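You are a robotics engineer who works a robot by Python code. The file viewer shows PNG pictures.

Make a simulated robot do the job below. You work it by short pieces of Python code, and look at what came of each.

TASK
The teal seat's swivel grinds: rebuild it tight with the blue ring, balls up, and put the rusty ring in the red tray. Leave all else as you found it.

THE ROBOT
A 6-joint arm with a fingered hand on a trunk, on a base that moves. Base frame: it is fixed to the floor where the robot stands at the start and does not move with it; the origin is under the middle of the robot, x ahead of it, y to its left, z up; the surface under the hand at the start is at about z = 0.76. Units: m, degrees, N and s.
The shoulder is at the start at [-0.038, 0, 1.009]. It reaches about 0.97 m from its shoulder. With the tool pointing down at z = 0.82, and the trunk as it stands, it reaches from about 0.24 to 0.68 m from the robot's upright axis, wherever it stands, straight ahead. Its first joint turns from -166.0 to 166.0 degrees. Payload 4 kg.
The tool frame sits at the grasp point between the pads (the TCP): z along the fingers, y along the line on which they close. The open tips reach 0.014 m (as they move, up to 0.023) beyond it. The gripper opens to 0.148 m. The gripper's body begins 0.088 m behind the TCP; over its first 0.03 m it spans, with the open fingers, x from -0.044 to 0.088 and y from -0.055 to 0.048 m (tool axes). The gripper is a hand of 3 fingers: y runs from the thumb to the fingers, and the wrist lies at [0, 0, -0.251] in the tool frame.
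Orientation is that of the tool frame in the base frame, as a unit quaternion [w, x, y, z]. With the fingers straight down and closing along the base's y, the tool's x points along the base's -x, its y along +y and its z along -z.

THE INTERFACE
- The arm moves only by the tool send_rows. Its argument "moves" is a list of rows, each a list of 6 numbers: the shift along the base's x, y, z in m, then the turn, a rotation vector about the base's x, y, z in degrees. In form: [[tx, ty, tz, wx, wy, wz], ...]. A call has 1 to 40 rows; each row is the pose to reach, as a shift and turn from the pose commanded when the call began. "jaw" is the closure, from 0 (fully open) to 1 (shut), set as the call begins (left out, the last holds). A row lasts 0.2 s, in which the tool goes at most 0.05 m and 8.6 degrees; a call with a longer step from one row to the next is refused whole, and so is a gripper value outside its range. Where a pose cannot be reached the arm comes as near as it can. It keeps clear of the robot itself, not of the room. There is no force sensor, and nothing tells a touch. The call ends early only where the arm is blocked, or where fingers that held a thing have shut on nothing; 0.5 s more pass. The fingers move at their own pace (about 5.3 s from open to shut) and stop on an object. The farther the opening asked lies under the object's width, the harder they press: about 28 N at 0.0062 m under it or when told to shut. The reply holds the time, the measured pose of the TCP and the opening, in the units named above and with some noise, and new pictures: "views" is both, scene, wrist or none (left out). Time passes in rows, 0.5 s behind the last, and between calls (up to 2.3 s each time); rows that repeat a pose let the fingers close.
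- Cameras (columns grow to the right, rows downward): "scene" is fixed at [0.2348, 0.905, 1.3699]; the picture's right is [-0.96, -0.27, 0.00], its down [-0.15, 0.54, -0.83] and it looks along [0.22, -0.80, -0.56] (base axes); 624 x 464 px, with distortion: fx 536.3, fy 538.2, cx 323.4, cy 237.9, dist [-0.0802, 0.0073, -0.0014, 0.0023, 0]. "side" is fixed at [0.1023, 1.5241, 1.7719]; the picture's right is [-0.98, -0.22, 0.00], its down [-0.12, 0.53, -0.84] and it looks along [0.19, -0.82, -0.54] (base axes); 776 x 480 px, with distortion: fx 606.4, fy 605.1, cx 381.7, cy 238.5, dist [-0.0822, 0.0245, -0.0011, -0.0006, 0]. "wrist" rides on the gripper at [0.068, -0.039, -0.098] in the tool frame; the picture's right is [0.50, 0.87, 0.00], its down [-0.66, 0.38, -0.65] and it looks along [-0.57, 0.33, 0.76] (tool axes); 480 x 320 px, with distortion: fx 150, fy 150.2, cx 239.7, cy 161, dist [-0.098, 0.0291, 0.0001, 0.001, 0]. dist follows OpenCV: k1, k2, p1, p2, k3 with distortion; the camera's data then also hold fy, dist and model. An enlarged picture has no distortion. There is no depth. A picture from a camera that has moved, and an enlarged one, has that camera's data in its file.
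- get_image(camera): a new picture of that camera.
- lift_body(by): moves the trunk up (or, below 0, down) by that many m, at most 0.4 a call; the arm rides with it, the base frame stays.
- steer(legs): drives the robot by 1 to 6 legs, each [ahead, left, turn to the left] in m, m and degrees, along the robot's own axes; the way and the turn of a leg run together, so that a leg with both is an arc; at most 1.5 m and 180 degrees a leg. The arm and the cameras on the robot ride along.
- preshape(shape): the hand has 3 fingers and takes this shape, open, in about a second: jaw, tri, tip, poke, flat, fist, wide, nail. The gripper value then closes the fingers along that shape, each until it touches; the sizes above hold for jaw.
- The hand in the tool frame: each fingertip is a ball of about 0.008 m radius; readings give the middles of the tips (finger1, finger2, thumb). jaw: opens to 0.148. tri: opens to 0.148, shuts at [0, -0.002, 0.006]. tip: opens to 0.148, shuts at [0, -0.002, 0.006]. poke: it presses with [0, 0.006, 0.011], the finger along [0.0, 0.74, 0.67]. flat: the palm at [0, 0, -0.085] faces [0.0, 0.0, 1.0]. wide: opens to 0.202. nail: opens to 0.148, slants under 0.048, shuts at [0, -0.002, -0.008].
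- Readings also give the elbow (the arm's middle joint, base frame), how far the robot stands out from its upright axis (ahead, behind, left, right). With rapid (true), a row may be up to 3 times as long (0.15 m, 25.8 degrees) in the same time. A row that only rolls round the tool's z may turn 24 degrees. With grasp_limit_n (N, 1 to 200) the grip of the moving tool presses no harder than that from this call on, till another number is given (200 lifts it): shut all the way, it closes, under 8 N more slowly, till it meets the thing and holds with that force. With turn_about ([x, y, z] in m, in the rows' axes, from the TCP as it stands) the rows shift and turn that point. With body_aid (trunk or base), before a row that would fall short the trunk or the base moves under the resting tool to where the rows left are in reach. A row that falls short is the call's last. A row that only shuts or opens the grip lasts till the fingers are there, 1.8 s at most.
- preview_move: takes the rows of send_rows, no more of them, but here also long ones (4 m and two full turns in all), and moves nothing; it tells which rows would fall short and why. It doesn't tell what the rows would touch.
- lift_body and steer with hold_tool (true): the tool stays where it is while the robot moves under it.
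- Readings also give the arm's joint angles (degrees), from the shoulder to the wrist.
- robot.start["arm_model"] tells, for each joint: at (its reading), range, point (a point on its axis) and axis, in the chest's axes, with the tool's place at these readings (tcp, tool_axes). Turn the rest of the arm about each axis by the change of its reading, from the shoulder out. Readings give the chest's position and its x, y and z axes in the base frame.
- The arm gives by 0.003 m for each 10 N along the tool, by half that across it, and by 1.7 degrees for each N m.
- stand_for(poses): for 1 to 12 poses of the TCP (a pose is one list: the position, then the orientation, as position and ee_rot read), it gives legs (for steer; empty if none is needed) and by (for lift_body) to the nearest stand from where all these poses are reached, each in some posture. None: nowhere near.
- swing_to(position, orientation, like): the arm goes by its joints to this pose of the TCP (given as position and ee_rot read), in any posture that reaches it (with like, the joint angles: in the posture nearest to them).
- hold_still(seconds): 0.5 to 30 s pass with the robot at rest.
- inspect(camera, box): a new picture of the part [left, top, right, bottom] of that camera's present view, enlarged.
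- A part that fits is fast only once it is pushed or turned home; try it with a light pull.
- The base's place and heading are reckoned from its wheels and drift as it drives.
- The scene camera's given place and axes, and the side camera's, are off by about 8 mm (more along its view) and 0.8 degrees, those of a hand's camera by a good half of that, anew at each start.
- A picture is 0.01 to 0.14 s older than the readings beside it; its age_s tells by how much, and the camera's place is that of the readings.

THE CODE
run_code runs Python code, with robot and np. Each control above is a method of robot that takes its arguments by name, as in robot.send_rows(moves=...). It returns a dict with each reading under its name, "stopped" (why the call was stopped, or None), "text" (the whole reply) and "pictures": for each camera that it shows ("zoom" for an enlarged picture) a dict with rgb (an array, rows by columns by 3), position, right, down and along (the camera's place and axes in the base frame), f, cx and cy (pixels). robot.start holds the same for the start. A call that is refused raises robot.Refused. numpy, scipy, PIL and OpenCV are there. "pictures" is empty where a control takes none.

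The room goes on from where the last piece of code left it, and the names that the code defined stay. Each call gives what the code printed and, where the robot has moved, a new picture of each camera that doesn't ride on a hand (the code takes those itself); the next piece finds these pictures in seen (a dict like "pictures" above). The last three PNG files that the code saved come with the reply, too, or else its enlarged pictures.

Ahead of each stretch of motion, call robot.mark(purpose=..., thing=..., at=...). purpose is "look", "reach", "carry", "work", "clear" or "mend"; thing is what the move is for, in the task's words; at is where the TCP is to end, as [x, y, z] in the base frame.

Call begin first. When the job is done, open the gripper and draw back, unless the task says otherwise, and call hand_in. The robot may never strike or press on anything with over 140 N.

Request:
begin()

```text
The code runs in /workdir/runs/start0.
clock: 0.0
position: [0.345, -0.0144, 1.0067]
ee_rot: [0.001, 0.001, 1.0, 0.0]
opening: 0.1479
shape: jaw
fingertips: [[0.0706, 0.0404, 0.0056], [-0.0714, 0.0412, 0.0058], [-0.0003, -0.0821, 0.0057]]
joint angles: [2.4, -8.1, 0.0, 113.7, 0.5, 63.2, -92.6]
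elbow: [0.0223, -0.0006, 1.3827]
trunk travel left (down, up): [-0.159, 0.158]
robot x, y, heading: [0.0005, 0.0031, -0.1]
stands out: [0.428, 0.315, 0.356, 0.26]
chest position: [-0.0681, 0.0004, 1.015]
chest axes: [[0.9812, 0.0, -0.193], [0.0, 1.0, 0.0], [0.193, 0.0, 0.9812]]
at 0 s; pictures: scene, side
```

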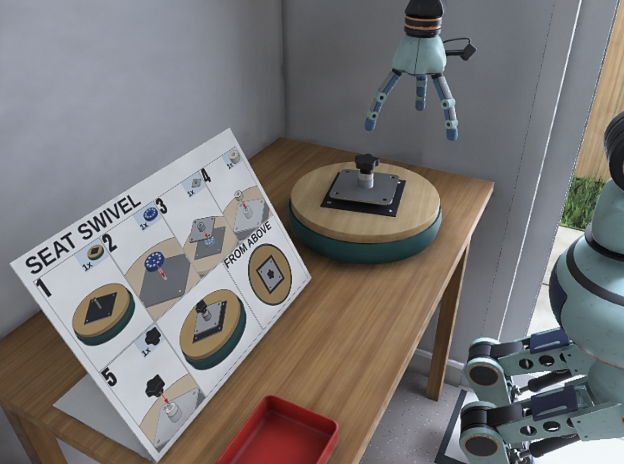

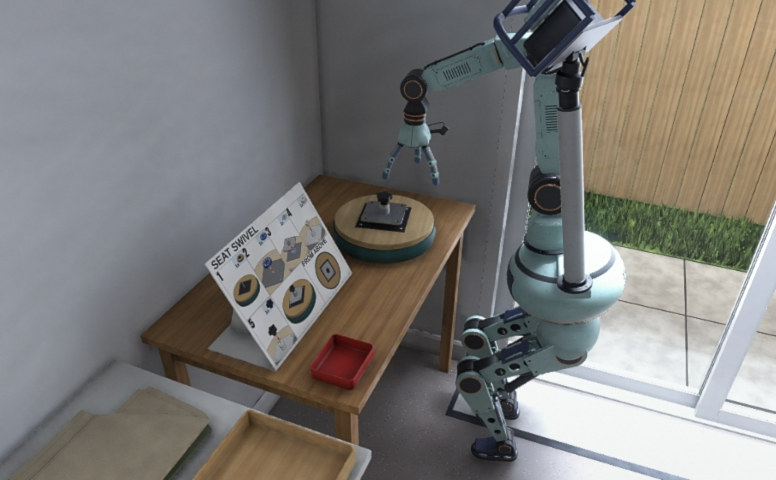

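```python
from PIL import Image
import cv2, json
print({k:(v if k not in('pictures','text') else '..') for k,v in robot.start.items()})
def zoom(cam,box,name):
    r=robot.inspect(camera=cam,box=box)
    p=r['pictures']['zoom']
    Image.fromarray(p['rgb']).save(name)
    print(name,p['rgb'].shape,{k:v for k,v in p.items() if k!='rgb'})
    return p
z1=zoom('scene',[0,120,320,464],'a.png')
z2=zoom('scene',[280,130,450,270],'b.png')
r=robot.get_image(camera='wrist'); Image.fromarray(r['pictures']['wrist']['rgb']).save('c.png')
```

```text
{'stopped': None, 'text': '..', 'clock': 0.0, 'position': [0.345, -0.0144, 1.0067], 'ee_rot': [0.001, 0.001, 1.0, 0.0], 'opening': 0.1479, 'shape': 'jaw', 'fingertips': [[0.0706, 0.0404, 0.0056], [-0.0714, 0.0412, 0.0058], [-0.0003, -0.0821, 0.0057]], 'joint angles': [2.4, -8.1, 0.0, 113.7, 0.5, 63.2, -92.6], 'elbow': [0.0223, -0.0006, 1.3827], 'trunk travel left (down, up)': [-0.159, 0.158], 'robot x, y, heading': [0.0005, 0.0031, -0.1], 'stands out': [0.428, 0.315, 0.356, 0.26], 'chest position': [-0.0681, 0.0004, 1.015], 'chest axes': [[0.9812, 0.0, -0.193], [0.0, 1.0, 0.0], [0.193, 0.0, 0.9812]], 'pictures': '..', 'arm_model': {'at': [2.43, -8.07, 0.0, 113.7, 0.52, 63.24, -92.62], 'range': [[-164.0, 164.0], [-84.0, 118.0], [0.0, 0.0], [2.0, 147.0], [-164.0, 164.0], [-115.0, 115.0], [-172.0, 172.0]], 'point': [[0.03, 0.0, -0.1675], [0.03, 0.0, 0.0], [0.0143, 0.0007, 0.1112], [0.0151, 0.0006, 0.376], [0.1318, -0.0043, 0.3828], [0.3579, -0.0139, 0.3195], [0.3714, -0.0139, 0.2508]], 'axis': [[0.0, 0.0, -1.0], [0.0423, 0.9991, 0.0], [0.0, 0.0, 0.0], [0.0423, 0.9991, 0.0], [0.9621, -0.0408, -0.2695], [0.0448, 0.999, 0.0088], [0.1931, 0.0, -0.9812]], 'slides': [False, False, False, False, False, False, False], 'tcp': [0.4063, -0.0139, 0.0735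], 'tool_axes': [[-0.9812, 0.0, -0.1931], [0.0, 1.0, 0.0], [0.1931, 0.0, -0.9812]]}}
a.png (458, 624, 3) {'position': array([0.2348, 0.905 , 1.3699]), 'right': array([-0.9627, -0.2706,  0.    ]), 'down': array([-0.1523,  0.5417, -0.8267]), 'along': array([ 0.2237, -0.7958, -0.5627]), 'f': 684.6, 'cx': 436.1, 'cy': 155.1, 'age_s': 0.037}
b.png (458, 624, 3) {'position': array([0.2348, 0.905 , 1.3699]), 'right': array([-0.9627, -0.2706,  0.    ]), 'down': array([-0.1523,  0.5417, -0.8267]), 'along': array([ 0.2237, -0.7958, -0.5627]), 'f': 1752.9, 'cx': 175.2, 'cy': 353.2, 'age_s': 0.037}
at 0 s; pictures: a.png, b.png, c.png
```

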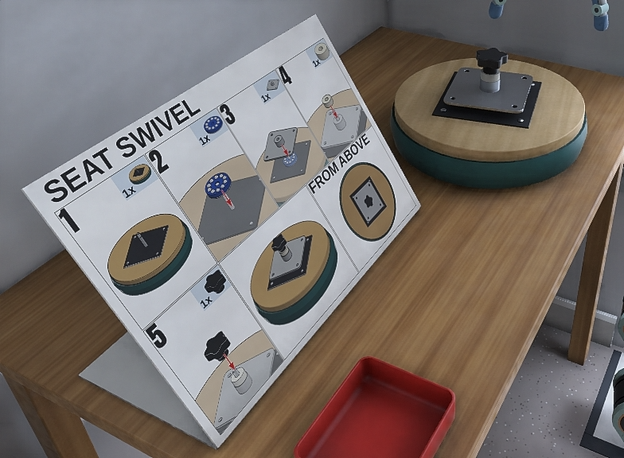

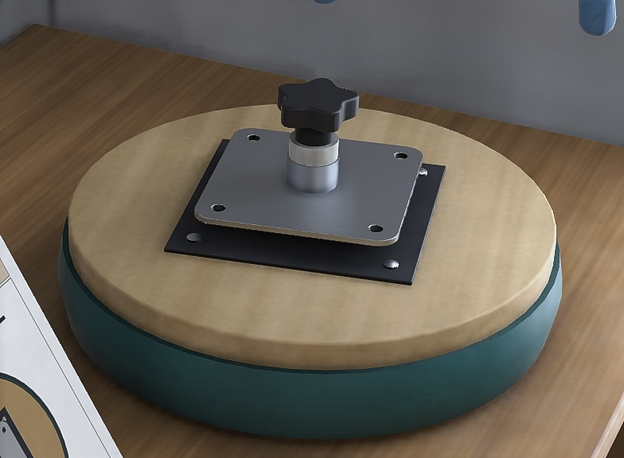

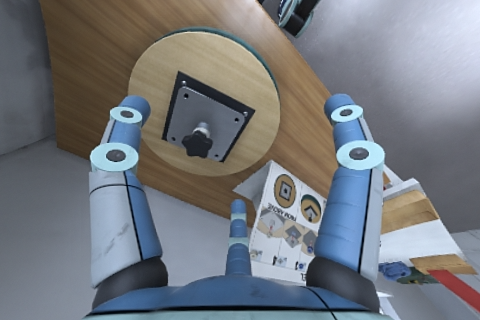

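```python
z=zoom('scene',[90,185,210,330],'a.png')
z=zoom('scene',[160,135,290,280],'b.png')
z=zoom('scene',[90,320,220,460],'c.png')
```

```text
a.png (458, 624, 3) {'position': array([0.2348, 0.905 , 1.3699]), 'right': array([-0.9627, -0.2706,  0.    ]), 'down': array([-0.1523,  0.5417, -0.8267]), 'along': array([ 0.2237, -0.7958, -0.5627]), 'f': 1667.9, 'cx': 860.2, 'cy': 166.3, 'age_s': 0.037}
b.png (458, 624, 3) {'position': array([0.2348, 0.905 , 1.3699]), 'right': array([-0.9627, -0.2706,  0.    ]), 'down': array([-0.1523,  0.5417, -0.8267]), 'along': array([ 0.2237, -0.7958, -0.5627]), 'f': 1682.9, 'cx': 624.0, 'cy': 325.1, 'age_s': 0.037}
c.png (458, 624, 3) {'position': array([0.2348, 0.905 , 1.3699]), 'right': array([-0.9627, -0.2706,  0.    ]), 'down': array([-0.1523,  0.5417, -0.8267]), 'along': array([ 0.2237, -0.7958, -0.5627]), 'f': 1674.9, 'cx': 852.2, 'cy': -257.3, 'age_s': 0.037}
at 0 s; pictures: a.png, b.png, c.png
```

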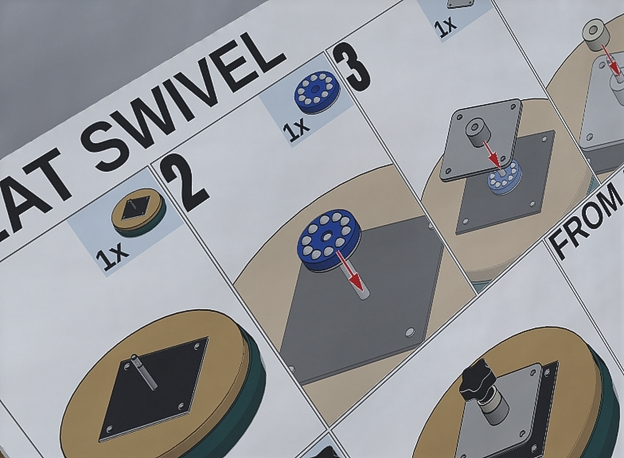

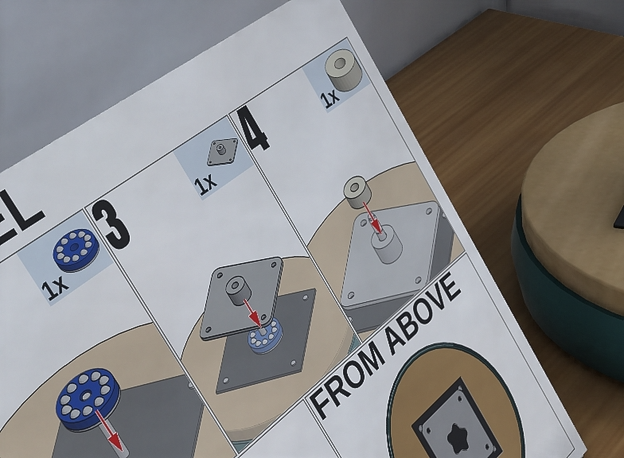

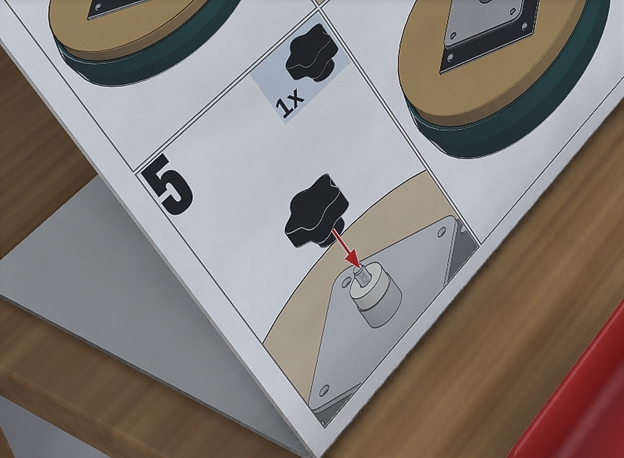

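```python
z=zoom('scene',[165,220,315,380],'a.png')
z=zoom('side',[0,300,400,480],'b.png')
z=zoom('wrist',[360,180,480,320],'c.png')
```

```text
a.png (458, 624, 3) {'position': array([0.2348, 0.905 , 1.3699]), 'right': array([-0.9627, -0.2706,  0.    ]), 'down': array([-0.1523,  0.5417, -0.8267]), 'along': array([ 0.2237, -0.7958, -0.5627]), 'f': 1519.6, 'cx': 551.9, 'cy': 50.8, 'age_s': 0.037}
b.png (481, 776, 3) {'position': array([0.1023, 1.5241, 1.7719]), 'right': array([-0.9751, -0.2219,  0.    ]), 'down': array([-0.1201,  0.5277, -0.8409]), 'along': array([ 0.1866, -0.82  , -0.5412]), 'f': 1130.2, 'cx': 741.3, 'cy': -0.4, 'age_s': 0.046}
c.png (320, 480, 3) {'position': array([ 0.2781, -0.0534,  1.1062]), 'right': array([-0.5005,  0.8657, -0.0015]), 'down': array([0.655 , 0.3798, 0.6533]), 'along': array([ 0.5661,  0.326 , -0.7571]), 'f': 315.4, 'cx': -157.1, 'cy': -41.6, 'age_s': 0.023}
at 0 s; pictures: a.png, b.png, c.png
```

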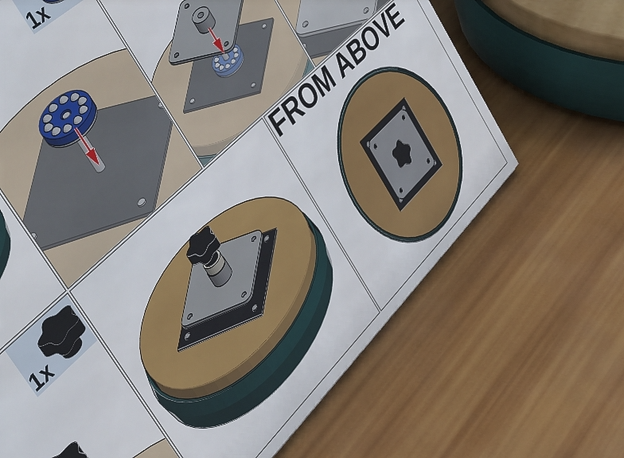

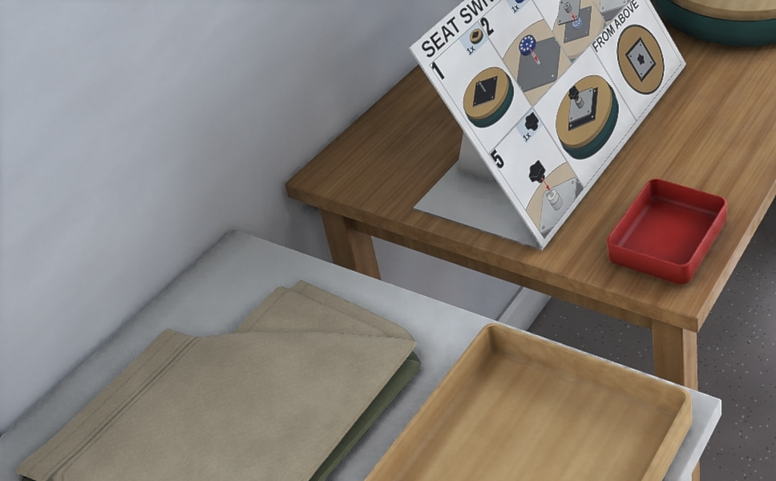

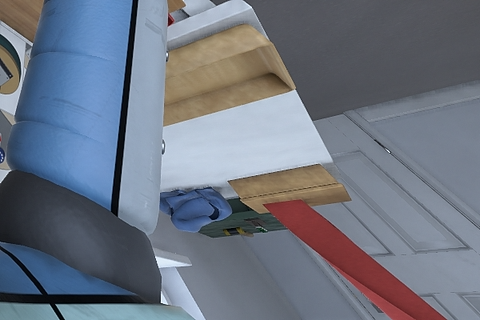

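```python
z=zoom('wrist',[0,0,240,160],'a.png')
z=zoom('wrist',[200,100,440,300],'b.png')
z=zoom('side',[280,150,500,290],'c.png')
```

```text
a.png (320, 480, 3) {'position': array([ 0.2781, -0.0534,  1.1062]), 'right': array([-0.5005,  0.8657, -0.0015]), 'down': array([0.655 , 0.3798, 0.6533]), 'along': array([ 0.5661,  0.326 , -0.7571]), 'f': 276.2, 'cx': 471.9, 'cy': 321.7, 'age_s': 0.023}
b.png (320, 480, 3) {'position': array([ 0.2781, -0.0534,  1.1062]), 'right': array([-0.5005,  0.8657, -0.0015]), 'down': array([0.655 , 0.3798, 0.6533]), 'along': array([ 0.5661,  0.326 , -0.7571]), 'f': 222.2, 'cx': 111.9, 'cy': 97.0, 'age_s': 0.023}
c.png (481, 776, 3) {'position': array([0.1023, 1.5241, 1.7719]), 'right': array([-0.9751, -0.2219,  0.    ]), 'down': array([-0.1201,  0.5277, -0.8409]), 'along': array([ 0.1866, -0.82  , -0.5412]), 'f': 2069.9, 'cx': 359.1, 'cy': 304.0, 'age_s': 0.046}
at 0 s; pictures: a.png, b.png, c.png
```

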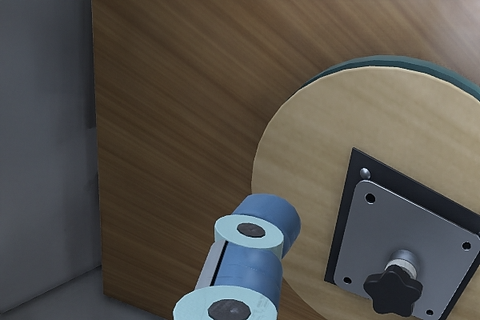

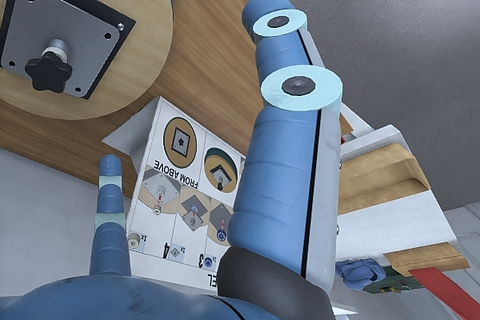

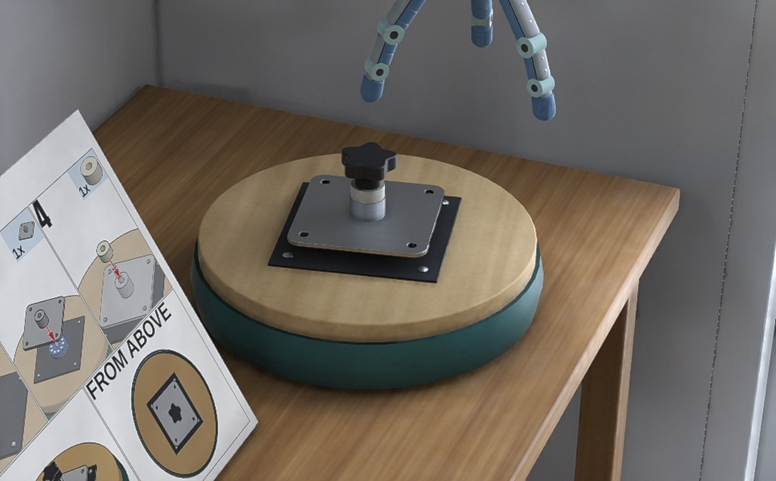

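```python
z=zoom('side',[120,240,400,420],'a.png')
z=zoom('wrist',[370,230,480,310],'b.png')
z=zoom('scene',[0,270,200,464],'c.png')
```

```text
a.png (481, 776, 3) {'position': array([0.1023, 1.5241, 1.7719]), 'right': array([-0.9751, -0.2219,  0.    ]), 'down': array([-0.1201,  0.5277, -0.8409]), 'along': array([ 0.1866, -0.82  , -0.5412]), 'f': 1579.0, 'cx': 712.0, 'cy': -3.9, 'age_s': 0.046}
b.png (320, 480, 3) {'position': array([ 0.2781, -0.0534,  1.1062]), 'right': array([-0.5005,  0.8657, -0.0015]), 'down': array([0.655 , 0.3798, 0.6533]), 'along': array([ 0.5661,  0.326 , -0.7571]), 'f': 533.2, 'cx': -449.8, 'cy': -253.3, 'age_s': 0.023}
c.png (458, 624, 3) {'position': array([0.2348, 0.905 , 1.3699]), 'right': array([-0.9627, -0.2706,  0.    ]), 'down': array([-0.1523,  0.5417, -0.8267]), 'along': array([ 0.2237, -0.7958, -0.5627]), 'f': 1197.7, 'cx': 763.0, 'cy': -72.1, 'age_s': 0.037}
at 0 s; pictures: a.png, b.png, c.png
```

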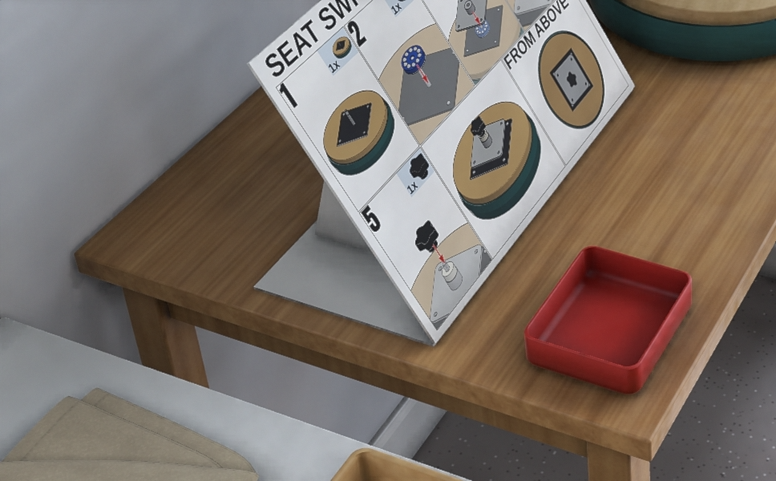

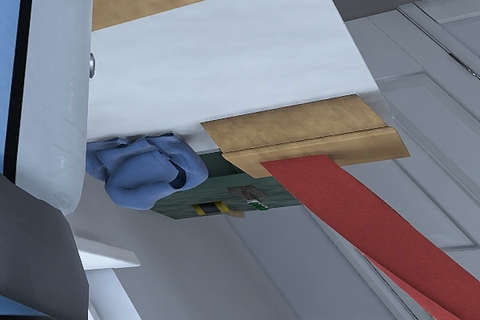

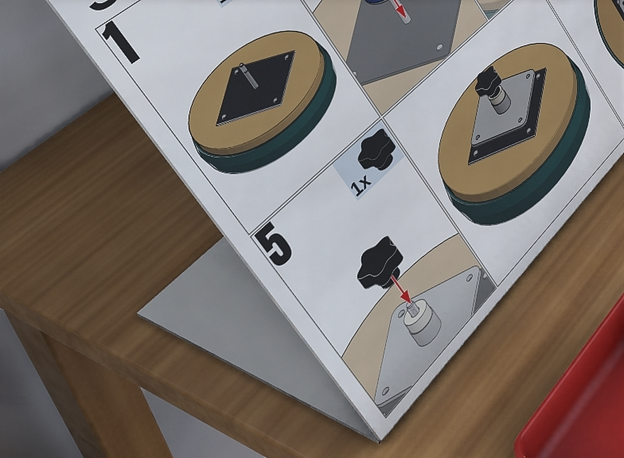

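```python
zs=zoom('scene',[312,145,416,222],'a.png')
zd=zoom('side',[320,172,449,252],'b.png')
zw=zoom('wrist',[140,65,280,170],'c.png')
```

```text
a.png (458, 624, 3) {'position': array([0.2348, 0.905 , 1.3699]), 'right': array([-0.9627, -0.2706,  0.    ]), 'down': array([-0.1523,  0.5417, -0.8267]), 'along': array([ 0.2237, -0.7958, -0.5627]), 'f': 3194.3, 'cx': 69.5, 'cy': 552.8, 'age_s': 0.037}
b.png (481, 776, 3) {'position': array([0.1023, 1.5241, 1.7719]), 'right': array([-0.9751, -0.2219,  0.    ]), 'down': array([-0.1201,  0.5277, -0.8409]), 'along': array([ 0.1866, -0.82  , -0.5412]), 'f': 3631.8, 'cx': 371.1, 'cy': 399.9, 'age_s': 0.046}
c.png (320, 480, 3) {'position': array([ 0.2781, -0.0534,  1.1062]), 'right': array([-0.5005,  0.8657, -0.0015]), 'down': array([0.655 , 0.3798, 0.6533]), 'along': array([ 0.5661,  0.326 , -0.7571]), 'f': 426.4, 'cx': 332.8, 'cy': 293.2, 'age_s': 0.023}
at 0 s; pictures: a.png, b.png, c.png
```

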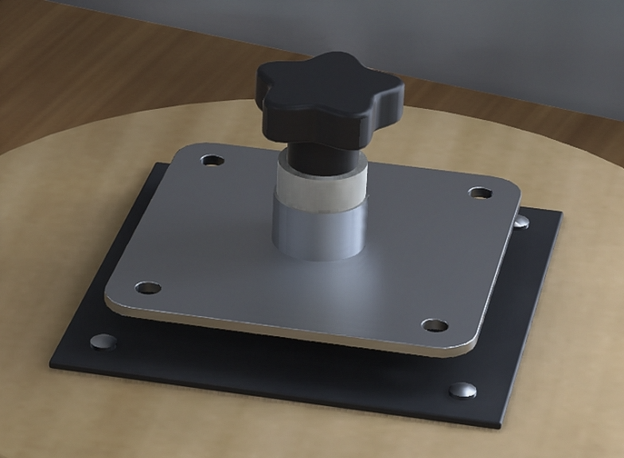

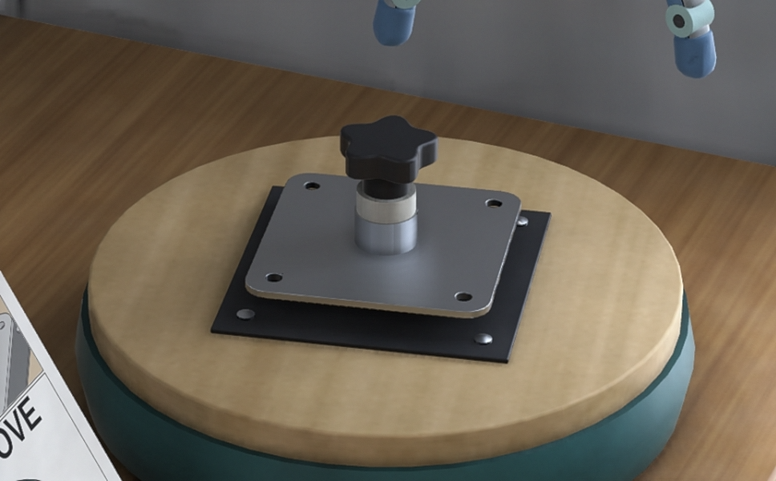

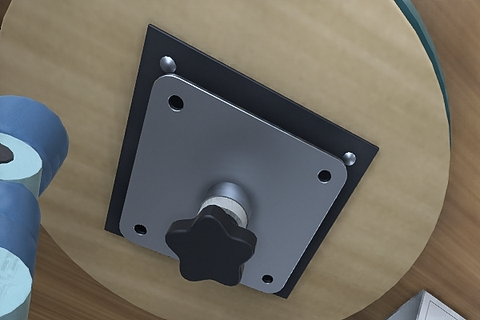

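```python
from scipy.spatial.transform import Rotation as Rot
from scipy.optimize import least_squares
np.set_printoptions(precision=4,suppress=True,linewidth=150)
def ray(p,u,v):
    if 'dist' in p and p['dist'] is not None:
        K=np.array([[p['f'],0,p['cx']],[0,p.get('fy',p['f']),p['cy']],[0,0,1]])
        x,y=cv2.undistortPoints(np.array([[[u,v]]],float),K,np.array(p['dist'],float))[0,0]
    else:
        x,y=(u-p['cx'])/p['f'],(v-p['cy'])/p['f']
    d=np.array(p['right'])*x+np.array(p['down'])*y+np.array(p['along'])
    return np.array(p['position']),d/np.linalg.norm(d)
def onz(p,u,v,z):
    o,d=ray(p,u,v); return o+d*(z-o[2])/d[2]
def tri(obs):
    A=np.zeros((3,3));b=np.zeros(3);R=[ray(*o) for o in obs]
    for o,d in R:
        M=np.eye(3)-np.outer(d,d);A+=M;b+=M@o
    X=np.linalg.solve(A,b)
    return X,np.array([np.linalg.norm(np.cross(X-o,d)) for o,d in R])
def proj(p,X):
    d=np.array(X)-p['position'];x=d@p['right']/(d@p['along']);y=d@p['down']/(d@p['along'])
    if 'dist' in p and p['dist'] is not None:
        k1,k2,p1,p2,k3=p['dist'];r2=x*x+y*y;s=1+k1*r2+k2*r2*r2
        x,y=x*s+2*p1*x*y+p2*(r2+2*x*x),y*s+p1*(r2+2*y*y)+2*p2*x*y
    return np.array([p['cx']+p['f']*x,p['cy']+p.get('fy',p['f'])*y])
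pts={'h+-':((212,160),(312,185),(140,229)),'h--':((481,192),(494,203),(176,102)),'h++':((148,288),(274,277),(267,279)),'h-+':((435,325),(464,297),(324,176)),
'c+-':((157,163),(273,186),(105,230)),'c--':((562,211),(551,212),(149,24)),'c++':((50,365),(211,331),(287,298)),'c-+':((501,426),(508,360),(379,148)),'knob':((330,85),(389,138),(211,250))}
for k,(a,b,c) in pts.items():
    print(k,*tri([(zs,*a),(zd,*b),(zw,*c)]),'| s+w',*tri([(zs,*a),(zw,*c)]))
print({k:{a:b for a,b in v.items() if a!='rgb'} for k,v in robot.start['pictures'].items()})
zt1=zoom('scene',[350,60,470,150],'a.png')
zt2=zoom('side',[350,115,479,195],'b.png')
```

```text
h+- [ 0.4834 -0.089   0.8438] [0.0213 0.0177 0.0062] | s+w [ 0.4687 -0.0868  0.8547] [0.0107 0.0107]
h-- [ 0.3871 -0.0922  0.8424] [0.0215 0.0176 0.0055] | s+w [ 0.376  -0.091   0.8513] [0.0119 0.0119]
h++ [0.4807 0.0075 0.8438] [0.02   0.0165 0.0054] | s+w [0.4682 0.0054 0.8521] [0.0101 0.0101]
h-+ [0.3845 0.0048 0.8426] [0.0201 0.0162 0.0049] | s+w [0.3747 0.0025 0.8493] [0.0112 0.0112]
c+- [ 0.5105 -0.1139  0.8267] [0.022  0.0182 0.0069] | s+w [ 0.4945 -0.1102  0.8389] [0.011 0.011]
c-- [ 0.3616 -0.1203  0.8242] [0.0218 0.0177 0.0055] | s+w [ 0.3513 -0.1188  0.8321] [0.0126 0.0126]
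c++ [0.5065 0.0353 0.8254] [0.0197 0.0164 0.0051] | s+w [0.4938 0.0325 0.8336] [0.0096 0.0096]
c-+ [0.3567 0.031  0.8244] [0.0198 0.0161 0.0044] | s+w [0.348  0.0284 0.8293] [0.0113 0.0113]
knob [ 0.4321 -0.0421  0.9017] [0.0202 0.0173 0.0047] | s+w [ 0.4191 -0.0426  0.9101] [0.0098 0.0098]
{'scene': {'position': array([0.2348, 0.905 , 1.3699]), 'right': array([-0.9627, -0.2706,  0.    ]), 'down': array([-0.1523,  0.5417, -0.8267]), 'along': array([ 0.2237, -0.7958, -0.5627]), 'f': 536.3, 'cx': 323.4, 'cy': 237.9, 'fy': 538.2, 'dist': array([-0.0802,  0.0073, -0.0014,  0.0023,  0.    ]), 'model': 'radial', 'age_s': 0.037}, 'wrist': {'position': array([ 0.2781, -0.0534,  1.1062]), 'right': array([-0.5005,  0.8657, -0.0015]), 'down': array([0.655 , 0.3798, 0.6533]), 'along': array([ 0.5661,  0.326 , -0.7571]), 'f': 150.0, 'cx': 239.7, 'cy': 161.0, 'fy': 150.2, 'dist': array([-0.098 ,  0.0291,  0.0001,  0.001 ,  0.    ]), 'model': 'radial', 'age_s': 0.023}, 'side': {'position': array([0.1023, 1.5241, 1.7719]), 'right': array([-0.9751, -0.2219,  0.    ]), 'down': array([-0.1201,  0.5277, -0.8409]), 'along': array([ 0.1866, -0.82  , -0.5412]), 'f': 606.4, 'cx': 381.7, 'cy': 238.5, 'fy': 605.1, 'dist': array([-0.0822,  0.0245, -0.0011, -0.0006,  0.    ]), 'model': 'radial', 'age_s': 0.046}}
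a.png (458, 624, 3) {'position': array([0.2348, 0.905 , 1.3699]), 'right': array([-0.9627, -0.2706,  0.    ]), 'down': array([-0.1523,  0.5417, -0.8267]), 'along': array([ 0.2237, -0.7958, -0.5627]), 'f': 2681.1, 'cx': -125.0, 'cy': 896.7, 'age_s': 0.037}
b.png (481, 776, 3) {'position': array([0.1023, 1.5241, 1.7719]), 'right': array([-0.9751, -0.2219,  0.    ]), 'down': array([-0.1201,  0.5277, -0.8409]), 'along': array([ 0.1866, -0.82  , -0.5412]), 'f': 3612.5, 'cx': 191.0, 'cy': 740.9, 'age_s': 0.046}
at 0 s; pictures: a.png, b.png
```

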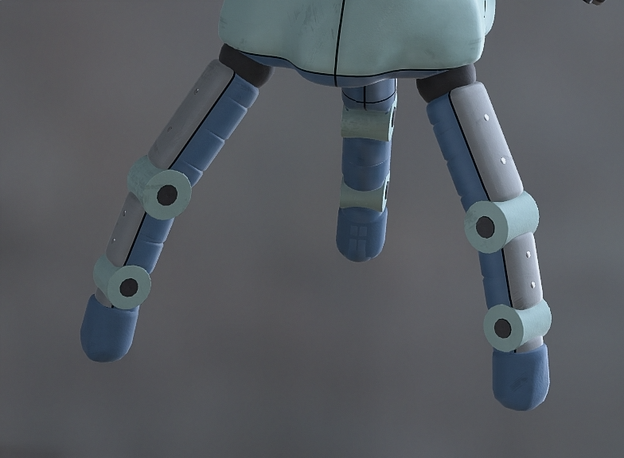

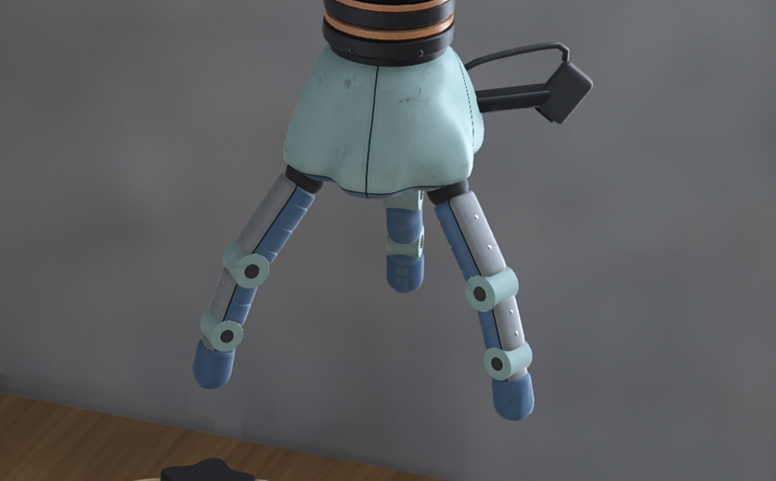

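```python
def Rq(q): return Rot.from_quat([q[1],q[2],q[3],q[0]]).as_matrix()
S=robot.start
def tips(r):
    return np.array(r['position'])+np.array(r['fingertips'])@Rq(r['ee_rot']).T
T=tips(S);print(T)
for t in T: print(proj(zt1,t),proj(zt2,t),proj(S['pictures']['wrist'],t))
def ortho(p,z,x0,x1,y0,y1,res):
    xs=np.arange(x1,x0,-res);ys=np.arange(y1,y0,-res)
    X,Y=np.meshgrid(xs,ys,indexing='ij')
    P=np.stack([X,Y,np.full_like(X,z)],-1)
    uv=proj(p,P.reshape(-1,3))
    ok=((P.reshape(-1,3)-p['position'])@p['along'])>0.01
    uv[:,~ok]=-10
    return cv2.remap(p['rgb'],uv[0].reshape(X.shape).astype('f4'),uv[1].reshape(X.shape).astype('f4'),cv2.INTER_CUBIC)
ims=[ortho(S['pictures'][c],0.76,0.1,0.9,-0.5,0.8,0.002) for c in('scene','side','wrist')]
Image.fromarray(np.vstack(ims)).save('a.png')
```

```text
[[ 0.2745  0.0261  1.001 ]
 [ 0.4165  0.0267  1.001 ]
 [ 0.3451 -0.0965  1.001 ]]
[459.3217 378.2088] [545.1945 390.2015] [337.393  104.5602]
[ 52.6568 334.7246] [245.9434 359.8255] [239.8715 203.3969]
[304.2193 234.149 ] [438.6554 264.7757] [142.6182 104.3414]
at 0 s; pictures: a.png
```

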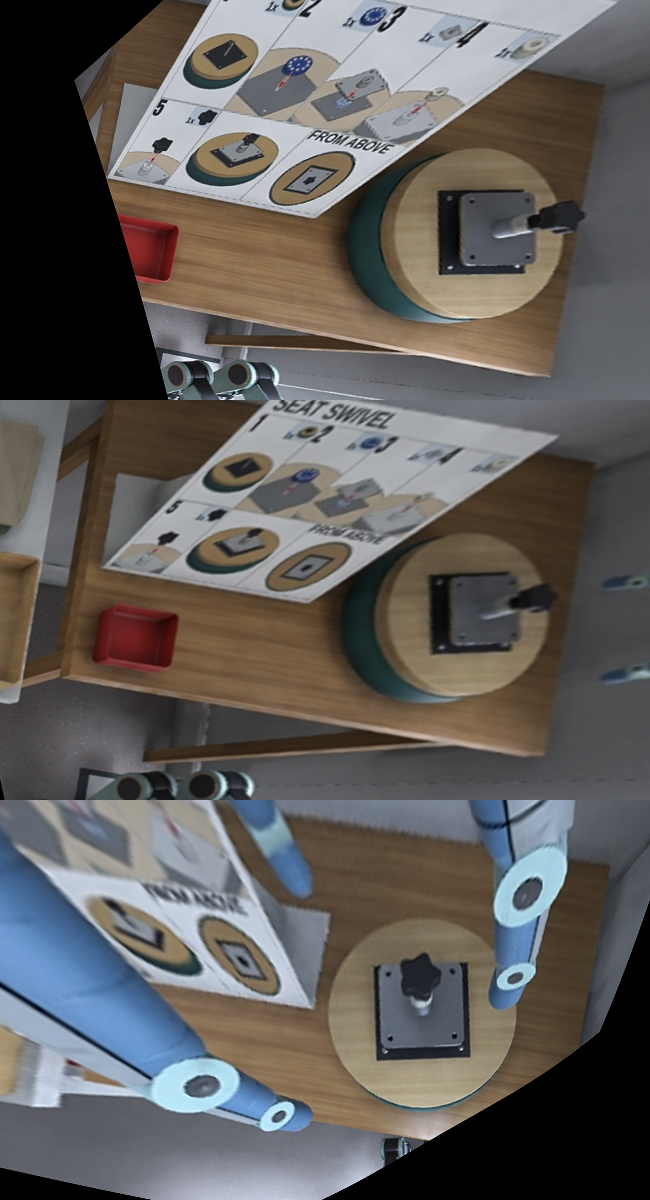

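```python
def corr(p,e):
    # e: 3 shift (camera axes), 3 rot (camera axes, rad)
    B=np.stack([p['right'],p['down'],p['along']],1)
    u,s,vt=np.linalg.svd(B);B=u@vt
    B2=B@Rot.from_rotvec(e[3:]).as_matrix()
    q=dict(p);q['position']=np.array(p['position'])+B@e[:3];q['right'],q['down'],q['along']=B2.T
    return q
OBS=[]  # (cam, pic, name or xyz, uv, sigma_px)
for k,(a,b,c) in pts.items():
    s=3 if k=='knob' else 1
    OBS+= [('scene',zs,k,a,1.2*s),('side',zd,k,b,1.2*s),('wrist',zw,k,c,1.0*s)]
for t,a,b in zip(T,[(521,386),(106,339),(360,240)],[(514,402),(212,371),(404,276)]):
    OBS+=[('scene',zt1,t,a,3),('side',zt2,t,b,2.5)]
CAMS=['scene','side','wrist']
def model_pts(m):
    cx,cy,zb,zt,hb,ht,ab,at,zk=m
    D={}
    for sx,nx in((1,'+'),(-1,'-')):
        for sy,ny in((1,'+'),(-1,'-')):
            for n,h,a,z in(('c',hb,ab,zb),('h',ht,at,zt)):
                D[n+nx+ny]=np.array([cx+h*(sx*np.cos(a)-sy*np.sin(a)),cy+h*(sx*np.sin(a)+sy*np.cos(a)),z])
    D['knob']=np.array([cx,cy,zk])
    return D
FREE={}
def bundle():
    global E,M,PT
    names=list(FREE)
    def res(x):
        D=model_pts(x[18:27]);D.update({n:x[27+3*i:30+3*i] for i,n in enumerate(names)})
        r=[]
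        for cam,p,k,uv,s in OBS:
            i=CAMS.index(cam);X=D[k] if isinstance(k,str) else k
            r+=list((proj(corr(p,x[6*i:6*i+6]),X)-uv)/s)
        for i,f in enumerate((1,1,0.6)):
            r+=list(x[6*i:6*i+3]/(np.array([.007,.007,.012])*f))+list(x[6*i+3:6*i+6]/(np.radians(0.7)*f))
        return np.array(r)
    x0=np.r_[np.zeros(18),0.43,-0.04,0.825,0.843,0.075,0.048,0,0,0.9,np.ravel([FREE[n] for n in names])]
    so=least_squares(res,x0,x_scale=0.01)
    sd=np.sqrt(np.diag(np.linalg.inv(so.jac.T@so.jac)))
    E={c:so.x[6*i:6*i+6] for i,c in enumerate(CAMS)};M=so.x[18:27]
    PT={n:so.x[27+3*i:30+3*i] for i,n in enumerate(names)}
    print('rms',np.sqrt(np.mean(so.fun**2)),'max',np.abs(so.fun).max())
    for i,c in enumerate(CAMS):print(c,E[c][:3],np.degrees(E[c][3:]),'sd',sd[6*i:6*i+3],np.degrees(sd[6*i+3:6*i+6]))
    print('M',M,'\nsd',sd[18:27])
    for n in names:print(n,PT[n])
    return so
so=bundle()
zw1=zoom('wrist',[90,80,180,180],'a.png')
zw2=zoom('wrist',[300,80,400,180],'b.png')
zw3=zoom('wrist',[200,185,280,240],'c.png')
for t,p in zip(T,(zw2,zw3,zw1)):print(proj(p,t),proj(corr(p,E['wrist']),t))
```

```text
rms 0.4168979034385272 max 1.1618082959664444
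scene [-0.0036 -0.0017  0.0074] [ 0.0718 -0.8133 -0.4466] sd [0.0036 0.0026 0.0048] [0.1403 0.1917 0.1628]
side [ 0.0006 -0.0015  0.0046] [0.148  0.5019 0.0958] sd [0.0054 0.0047 0.0082] [0.1516 0.1714 0.1898]
wrist [ 0.0011 -0.0022  0.002 ] [0.2496 0.0763 0.3931] sd [0.0035 0.0025 0.0013] [0.2935 0.2956 0.2422]
M [ 0.4339 -0.0429  0.8277  0.8456  0.0745  0.048   0.0322  0.029   0.903 ] 
sd [0.0011 0.004  0.0025 0.0024 0.0005 0.0003 0.0037 0.0043 0.0024]
a.png (320, 480, 3) {'position': array([ 0.2781, -0.0534,  1.1062]), 'right': array([-0.5005,  0.8657, -0.0015]), 'down': array([0.655 , 0.3798, 0.6533]), 'along': array([ 0.5661,  0.326 , -0.7571]), 'f': 440.6, 'cx': 569.8, 'cy': 259.3, 'age_s': 0.023}
b.png (320, 480, 3) {'position': array([ 0.2781, -0.0534,  1.1062]), 'right': array([-0.5005,  0.8657, -0.0015]), 'down': array([0.655 , 0.3798, 0.6533]), 'along': array([ 0.5661,  0.326 , -0.7571]), 'f': 442.6, 'cx': -107.1, 'cy': 259.4, 'age_s': 0.023}
c.png (320, 480, 3) {'position': array([ 0.2781, -0.0534,  1.1062]), 'right': array([-0.5005,  0.8657, -0.0015]), 'down': array([0.655 , 0.3798, 0.6533]), 'along': array([ 0.5661,  0.326 , -0.7571]), 'f': 833.2, 'cx': 238.5, 'cy': -133.3, 'age_s': 0.023}
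[195.5659  84.5784] [194.1272  90.8792]
[239.3923 103.7002] [234.8673 120.2181]
[268.9303  84.0812] [256.595   94.2254]
at 0 s; pictures: a.png, b.png, c.png
```

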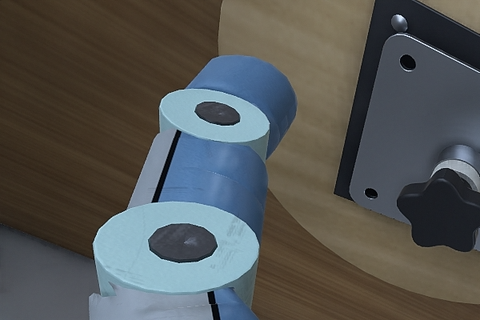

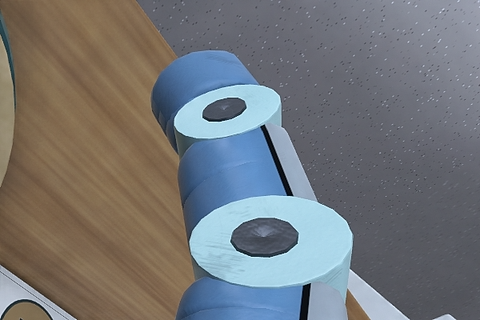

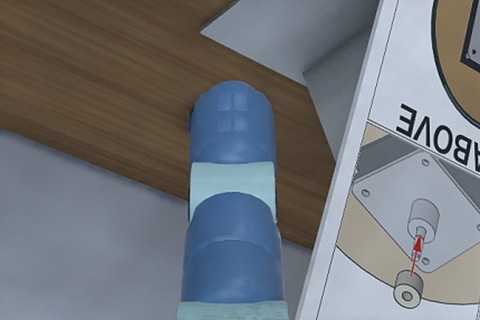

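```python
z=zoom('wrist',[215,190,255,220],'a.png')
im=Image.fromarray(zw3['rgb']).crop((150,60,310,200)).resize((960,840),Image.BICUBIC)
Image.fromarray(np.clip(np.array(im)*1.8,0,255).astype('u1')).save('b.png')
print(onz(corr(zw3,E['wrist']),190,120,0.765),onz(corr(zw3,E['wrist']),232,120,0.765),onz(corr(zw3,E['wrist']),274,120,0.765))
```

```text
a.png (320, 480, 3) {'position': array([ 0.2781, -0.0534,  1.1062]), 'right': array([-0.5005,  0.8657, -0.0015]), 'down': array([0.655 , 0.3798, 0.6533]), 'along': array([ 0.5661,  0.326 , -0.7571]), 'f': 1549.7, 'cx': 289.7, 'cy': -300.2, 'age_s': 0.023}
[0.7537 0.1813 0.765 ] [0.7388 0.2077 0.765 ] [0.7239 0.2341 0.765 ]
at 0 s; pictures: a.png, b.png
```

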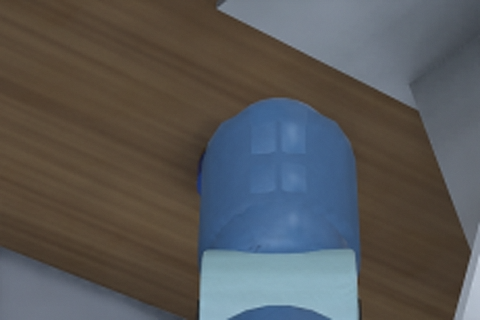

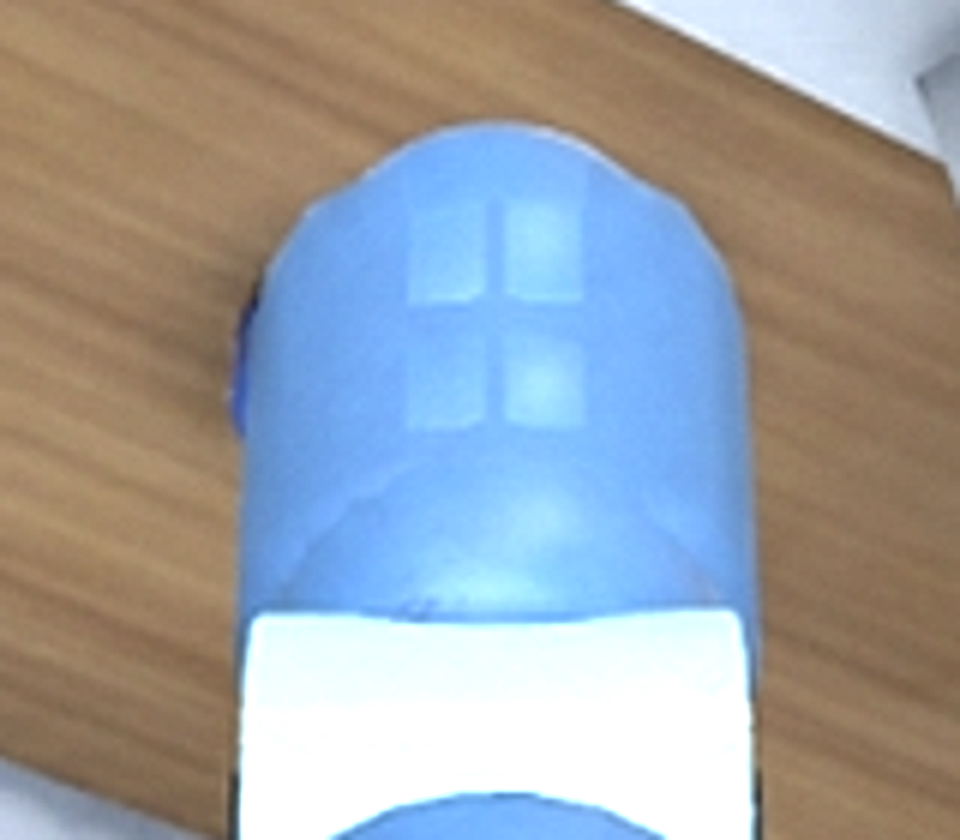

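```python
za=zoom('scene',[215,115,335,205],'a.png')
zb=zoom('side',[280,160,409,240],'b.png')
zc=zoom('wrist',[215,140,335,220],'c.png')
```

```text
a.png (458, 624, 3) {'position': array([0.2348, 0.905 , 1.3699]), 'right': array([-0.9627, -0.2706,  0.    ]), 'down': array([-0.1523,  0.5417, -0.8267]), 'along': array([ 0.2237, -0.7958, -0.5627]), 'f': 2714.6, 'cx': 559.4, 'cy': 624.2, 'age_s': 0.037}
b.png (481, 776, 3) {'position': array([0.1023, 1.5241, 1.7719]), 'right': array([-0.9751, -0.2219,  0.    ]), 'down': array([-0.1201,  0.5277, -0.8409]), 'along': array([ 0.1866, -0.82  , -0.5412]), 'f': 3624.0, 'cx': 610.9, 'cy': 471.6, 'age_s': 0.046}
c.png (320, 480, 3) {'position': array([ 0.2781, -0.0534,  1.1062]), 'right': array([-0.5005,  0.8657, -0.0015]), 'down': array([0.655 , 0.3798, 0.6533]), 'along': array([ 0.5661,  0.326 , -0.7571]), 'f': 573.0, 'cx': 96.9, 'cy': 83.3, 'age_s': 0.023}
at 0 s; pictures: a.png, b.png, c.png
```

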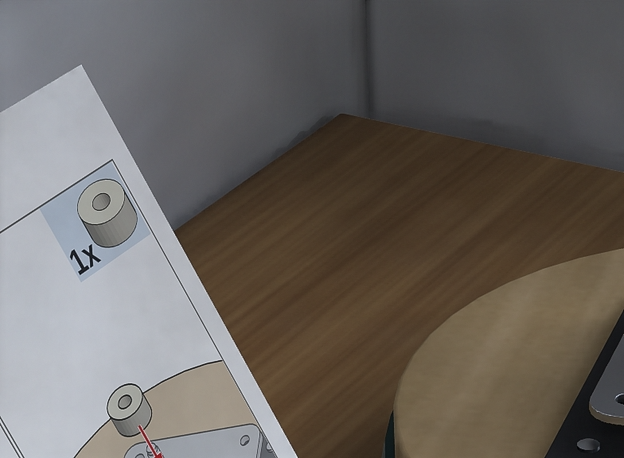

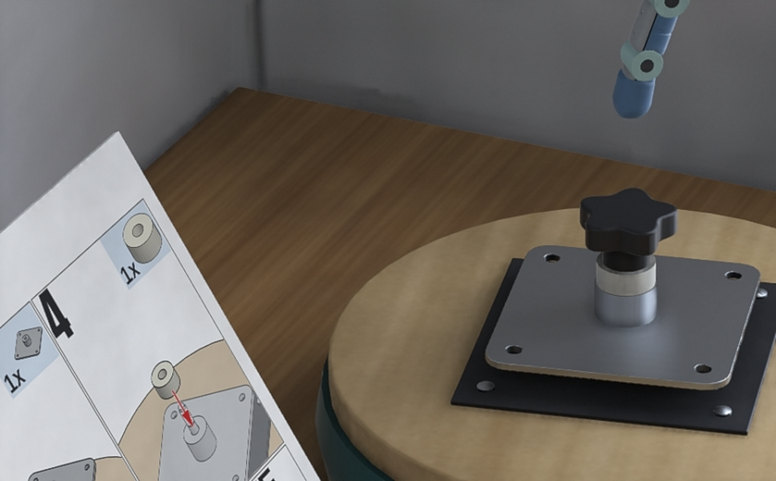

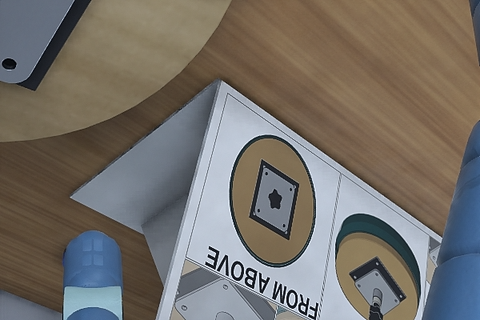

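```python
ze=zoom('scene',[290,160,510,320],'a.png')
zf=zoom('side',[260,190,490,420],'b.png')
zg=zoom('wrist',[20,100,140,180],'c.png')
```

```text
a.png (458, 624, 3) {'position': array([0.2348, 0.905 , 1.3699]), 'right': array([-0.9627, -0.2706,  0.    ]), 'down': array([-0.1523,  0.5417, -0.8267]), 'along': array([ 0.2237, -0.7958, -0.5627]), 'f': 1507.9, 'cx': 94.3, 'cy': 222.8, 'age_s': 0.037}
b.png (481, 776, 3) {'position': array([0.1023, 1.5241, 1.7719]), 'right': array([-0.9751, -0.2219,  0.    ]), 'down': array([-0.1201,  0.5277, -0.8409]), 'along': array([ 0.1866, -0.82  , -0.5412]), 'f': 1253.1, 'cx': 401.8, 'cy': 100.6, 'age_s': 0.046}
c.png (320, 480, 3) {'position': array([ 0.2781, -0.0534,  1.1062]), 'right': array([-0.5005,  0.8657, -0.0015]), 'down': array([0.655 , 0.3798, 0.6533]), 'along': array([ 0.5661,  0.326 , -0.7571]), 'f': 547.0, 'cx': 860.1, 'cy': 243.7, 'age_s': 0.023}
at 0 s; pictures: a.png, b.png, c.png
```

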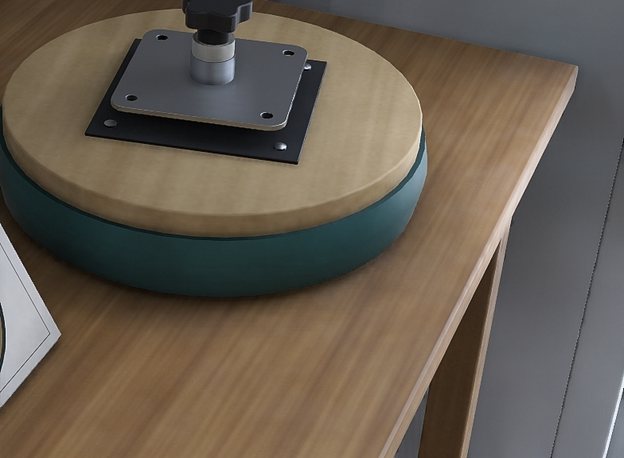

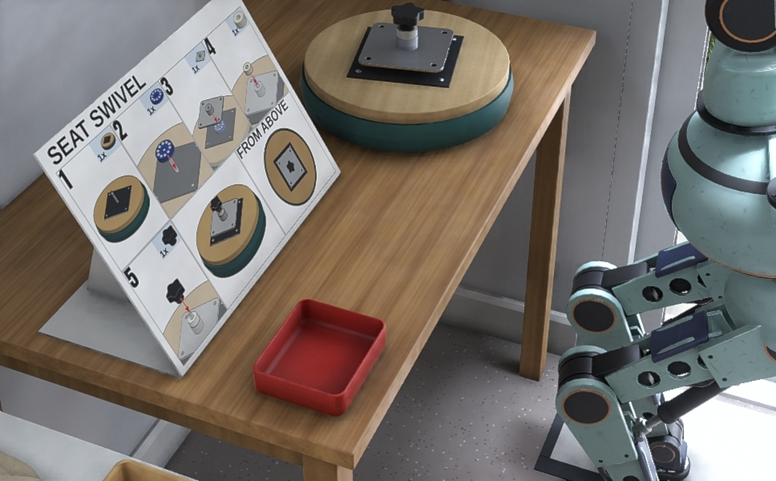

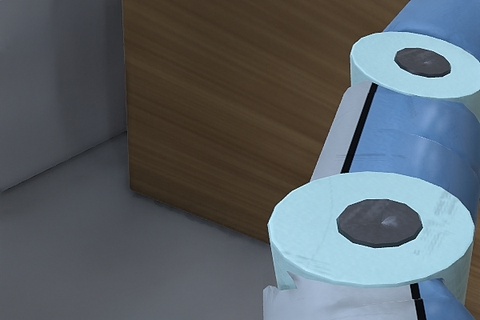

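```python
FREE.update({'tab+-':[0.77,-0.4,0.76],'brd_b':[0.48,0.17,0.76],'tab--':[0.17,-0.3,0.76]})
OBS+=[('scene',za,'tab+-',(340,113),2),('side',zb,'tab+-',(238,87),2),('wrist',zg,'tab+-',(131,189),1.5),
('scene',ze,'brd_b',(61,334),1),('side',zf,'brd_b',(340,174),1),('wrist',zc,'brd_b',(222,80),1.5),
('scene',ze,'tab--',(578,65),1),('side',zf,'tab--',(597,31),1),
('wrist',zw3,T[1],(233,120),3)]
so=bundle()
C=lambda p,c:corr(p,E[c])
zt=0.757
sc=C(S['pictures']['scene'],'scene');sd_=C(S['pictures']['side'],'side');wr=C(S['pictures']['wrist'],'wrist')
print('brd top R',tri([(C(za,'scene'),82,65),(C(zb,'side'),119,132)]))
print('brd top L',tri([(sc,10,264),(sd_,205,264)]))
bl=onz(C(zf,'side'),182,376,zt);br=PT['brd_b'];print('bl',bl,'br',br)
print('base back R',onz(C(zc,'wrist'),70,197,zt),'L',onz(C(zf,'side'),39,331,zt))
n=(bl-br);n[2]=0;n/=np.linalg.norm(n)
for p,u,v in((C(za,'scene'),82,65),(C(zb,'side'),119,132)):
    o,d=ray(p,u,v);print('topR',o+d*((br-o)@n)/(d@n))
print('table -+',onz(C(zf,'side'),354,455,zt),'++',onz(sd_,141,336,zt))
for uv in((303,298),(388,321),(343,399),(252,371)):print('tray',onz(C(zf,'side'),*uv,zt+0.035))
```

```text
rms 0.45491379819786154 max 1.713790714846482
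scene [-0.0041 -0.001   0.0064] [ 0.1004 -0.7869 -0.4563] sd [0.0033 0.0023 0.0046] [0.1232 0.1744 0.1501]
side [ 0.0017 -0.0016  0.007 ] [0.1481 0.4673 0.1008] sd [0.0051 0.0041 0.008 ] [0.1309 0.1648 0.171 ]
wrist [ 0.0013 -0.0023  0.0021] [0.1532 0.1509 0.4936] sd [0.001  0.0012 0.0012] [0.2645 0.2283 0.176 ]
M [ 0.4336 -0.0421  0.828   0.846   0.0745  0.0479  0.0318  0.0287  0.9033] 
sd [0.0007 0.0009 0.0011 0.001  0.0004 0.0003 0.0036 0.0041 0.0013]
tab+- [ 0.7605 -0.4144  0.7556]
brd_b [0.4791 0.1771 0.7637]
tab-- [ 0.1713 -0.3116  0.755 ]
brd top R (array([0.6223, 0.1572, 1.027 ]), array([0., 0.]))
brd top L (array([0.6952, 0.5667, 1.028 ]), array([0., 0.]))
bl [0.5553 0.5811 0.757 ] br [0.4791 0.1771 0.7637]
base back R [0.6714 0.1457 0.757 ] L [0.7435 0.5489 0.757 ]
topR [0.6263 0.1493 1.0234]
topR [0.6252 0.1495 1.0227]
table -+ [0.3403 0.6494 0.757 ] ++ [0.9278 0.5455 0.757 ]
tray [0.4474 0.4648 0.792 ]
tray [0.3424 0.4812 0.792 ]
tray [0.362  0.6082 0.792 ]
tray [0.4685 0.5899 0.792 ]
at 0 s; pictures: none, as the robot has not moved
```

```python
q0=[0,0,1,0]
for poses in ([[0.742,0.2,0.77]+q0],[[0.742,0.2,0.77]+q0,[0.4336,-0.042,0.84]+q0,[0.4336,-0.042,0.96]+q0,[0.405,0.53,0.78]+q0],[[0.742,0.2,0.77]+q0,[0.742,0.2,1.06]+q0,[0.4336,-0.042,0.84]+q0,[0.405,0.53,0.78]+q0]):
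    r=robot.stand_for(poses=poses);print(r['text'])
p0=np.array(S['position'])
for tgt in([0.742,0.2,0.77],[0.68,0.05,0.78],[0.405,0.53,0.78]):
    r=robot.preview_move(moves=[list(np.array(tgt)-p0)+[0,0,0]]);print(r['text'])
zr=zoom('side',[400,150,660,470],'a.png')
zarm=zoom('side',[370,0,650,190],'b.png')
zr2=zoom('scene',[420,100,624,464],'c.png')
```

```text
legs: [[0.225, 0.075, 0.0]]
by: -0.1
legs: [[0.225, 0.225, 0.0]]
by: -0.1
legs: [[0.225, 0.15, 0.0]]
by: -0.1
would fall short: row 1 (row 1: the arm is stretched; short by 0.097 m and 0.0 degrees; no clear posture reaches the last pose from here; it does with the base 0.2 m ahead and 0.0 to the left; with body_aid the robot looks for a place from which the rows are in reach)
fingertips at the last pose, as now bent (base frame): [[0.671, 0.241, 0.766], [0.813, 0.241, 0.766], [0.742, 0.118, 0.766]]
every row is in reach
fingertips at the last pose, as now bent (base frame): [[0.609, 0.091, 0.776], [0.751, 0.091, 0.776], [0.68, -0.032, 0.776]]
every row is in reach
fingertips at the last pose, as now bent (base frame): [[0.334, 0.571, 0.776], [0.476, 0.571, 0.776], [0.405, 0.448, 0.776]]
a.png (481, 776, 3) {'position': array([0.1023, 1.5241, 1.7719]), 'right': array([-0.9751, -0.2219,  0.    ]), 'down': array([-0.1201,  0.5277, -0.8409]), 'along': array([ 0.1866, -0.82  , -0.5412]), 'f': 885.4, 'cx': 167.6, 'cy': 131.6, 'age_s': 0.046}
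b.png (481, 776, 3) {'position': array([0.1023, 1.5241, 1.7719]), 'right': array([-0.9751, -0.2219,  0.    ]), 'down': array([-0.1201,  0.5277, -0.8409]), 'along': array([ 0.1866, -0.82  , -0.5412]), 'f': 1482.9, 'cx': 65.1, 'cy': 599.9, 'age_s': 0.046}
c.png (458, 624, 3) {'position': array([0.2348, 0.905 , 1.3699]), 'right': array([-0.9627, -0.2706,  0.    ]), 'down': array([-0.1523,  0.5417, -0.8267]), 'along': array([ 0.2237, -0.7958, -0.5627]), 'f': 654.2, 'cx': 207.0, 'cy': 171.9, 'age_s': 0.037}
at 0 s; pictures: scene, side, a.png, b.png, c.png
```

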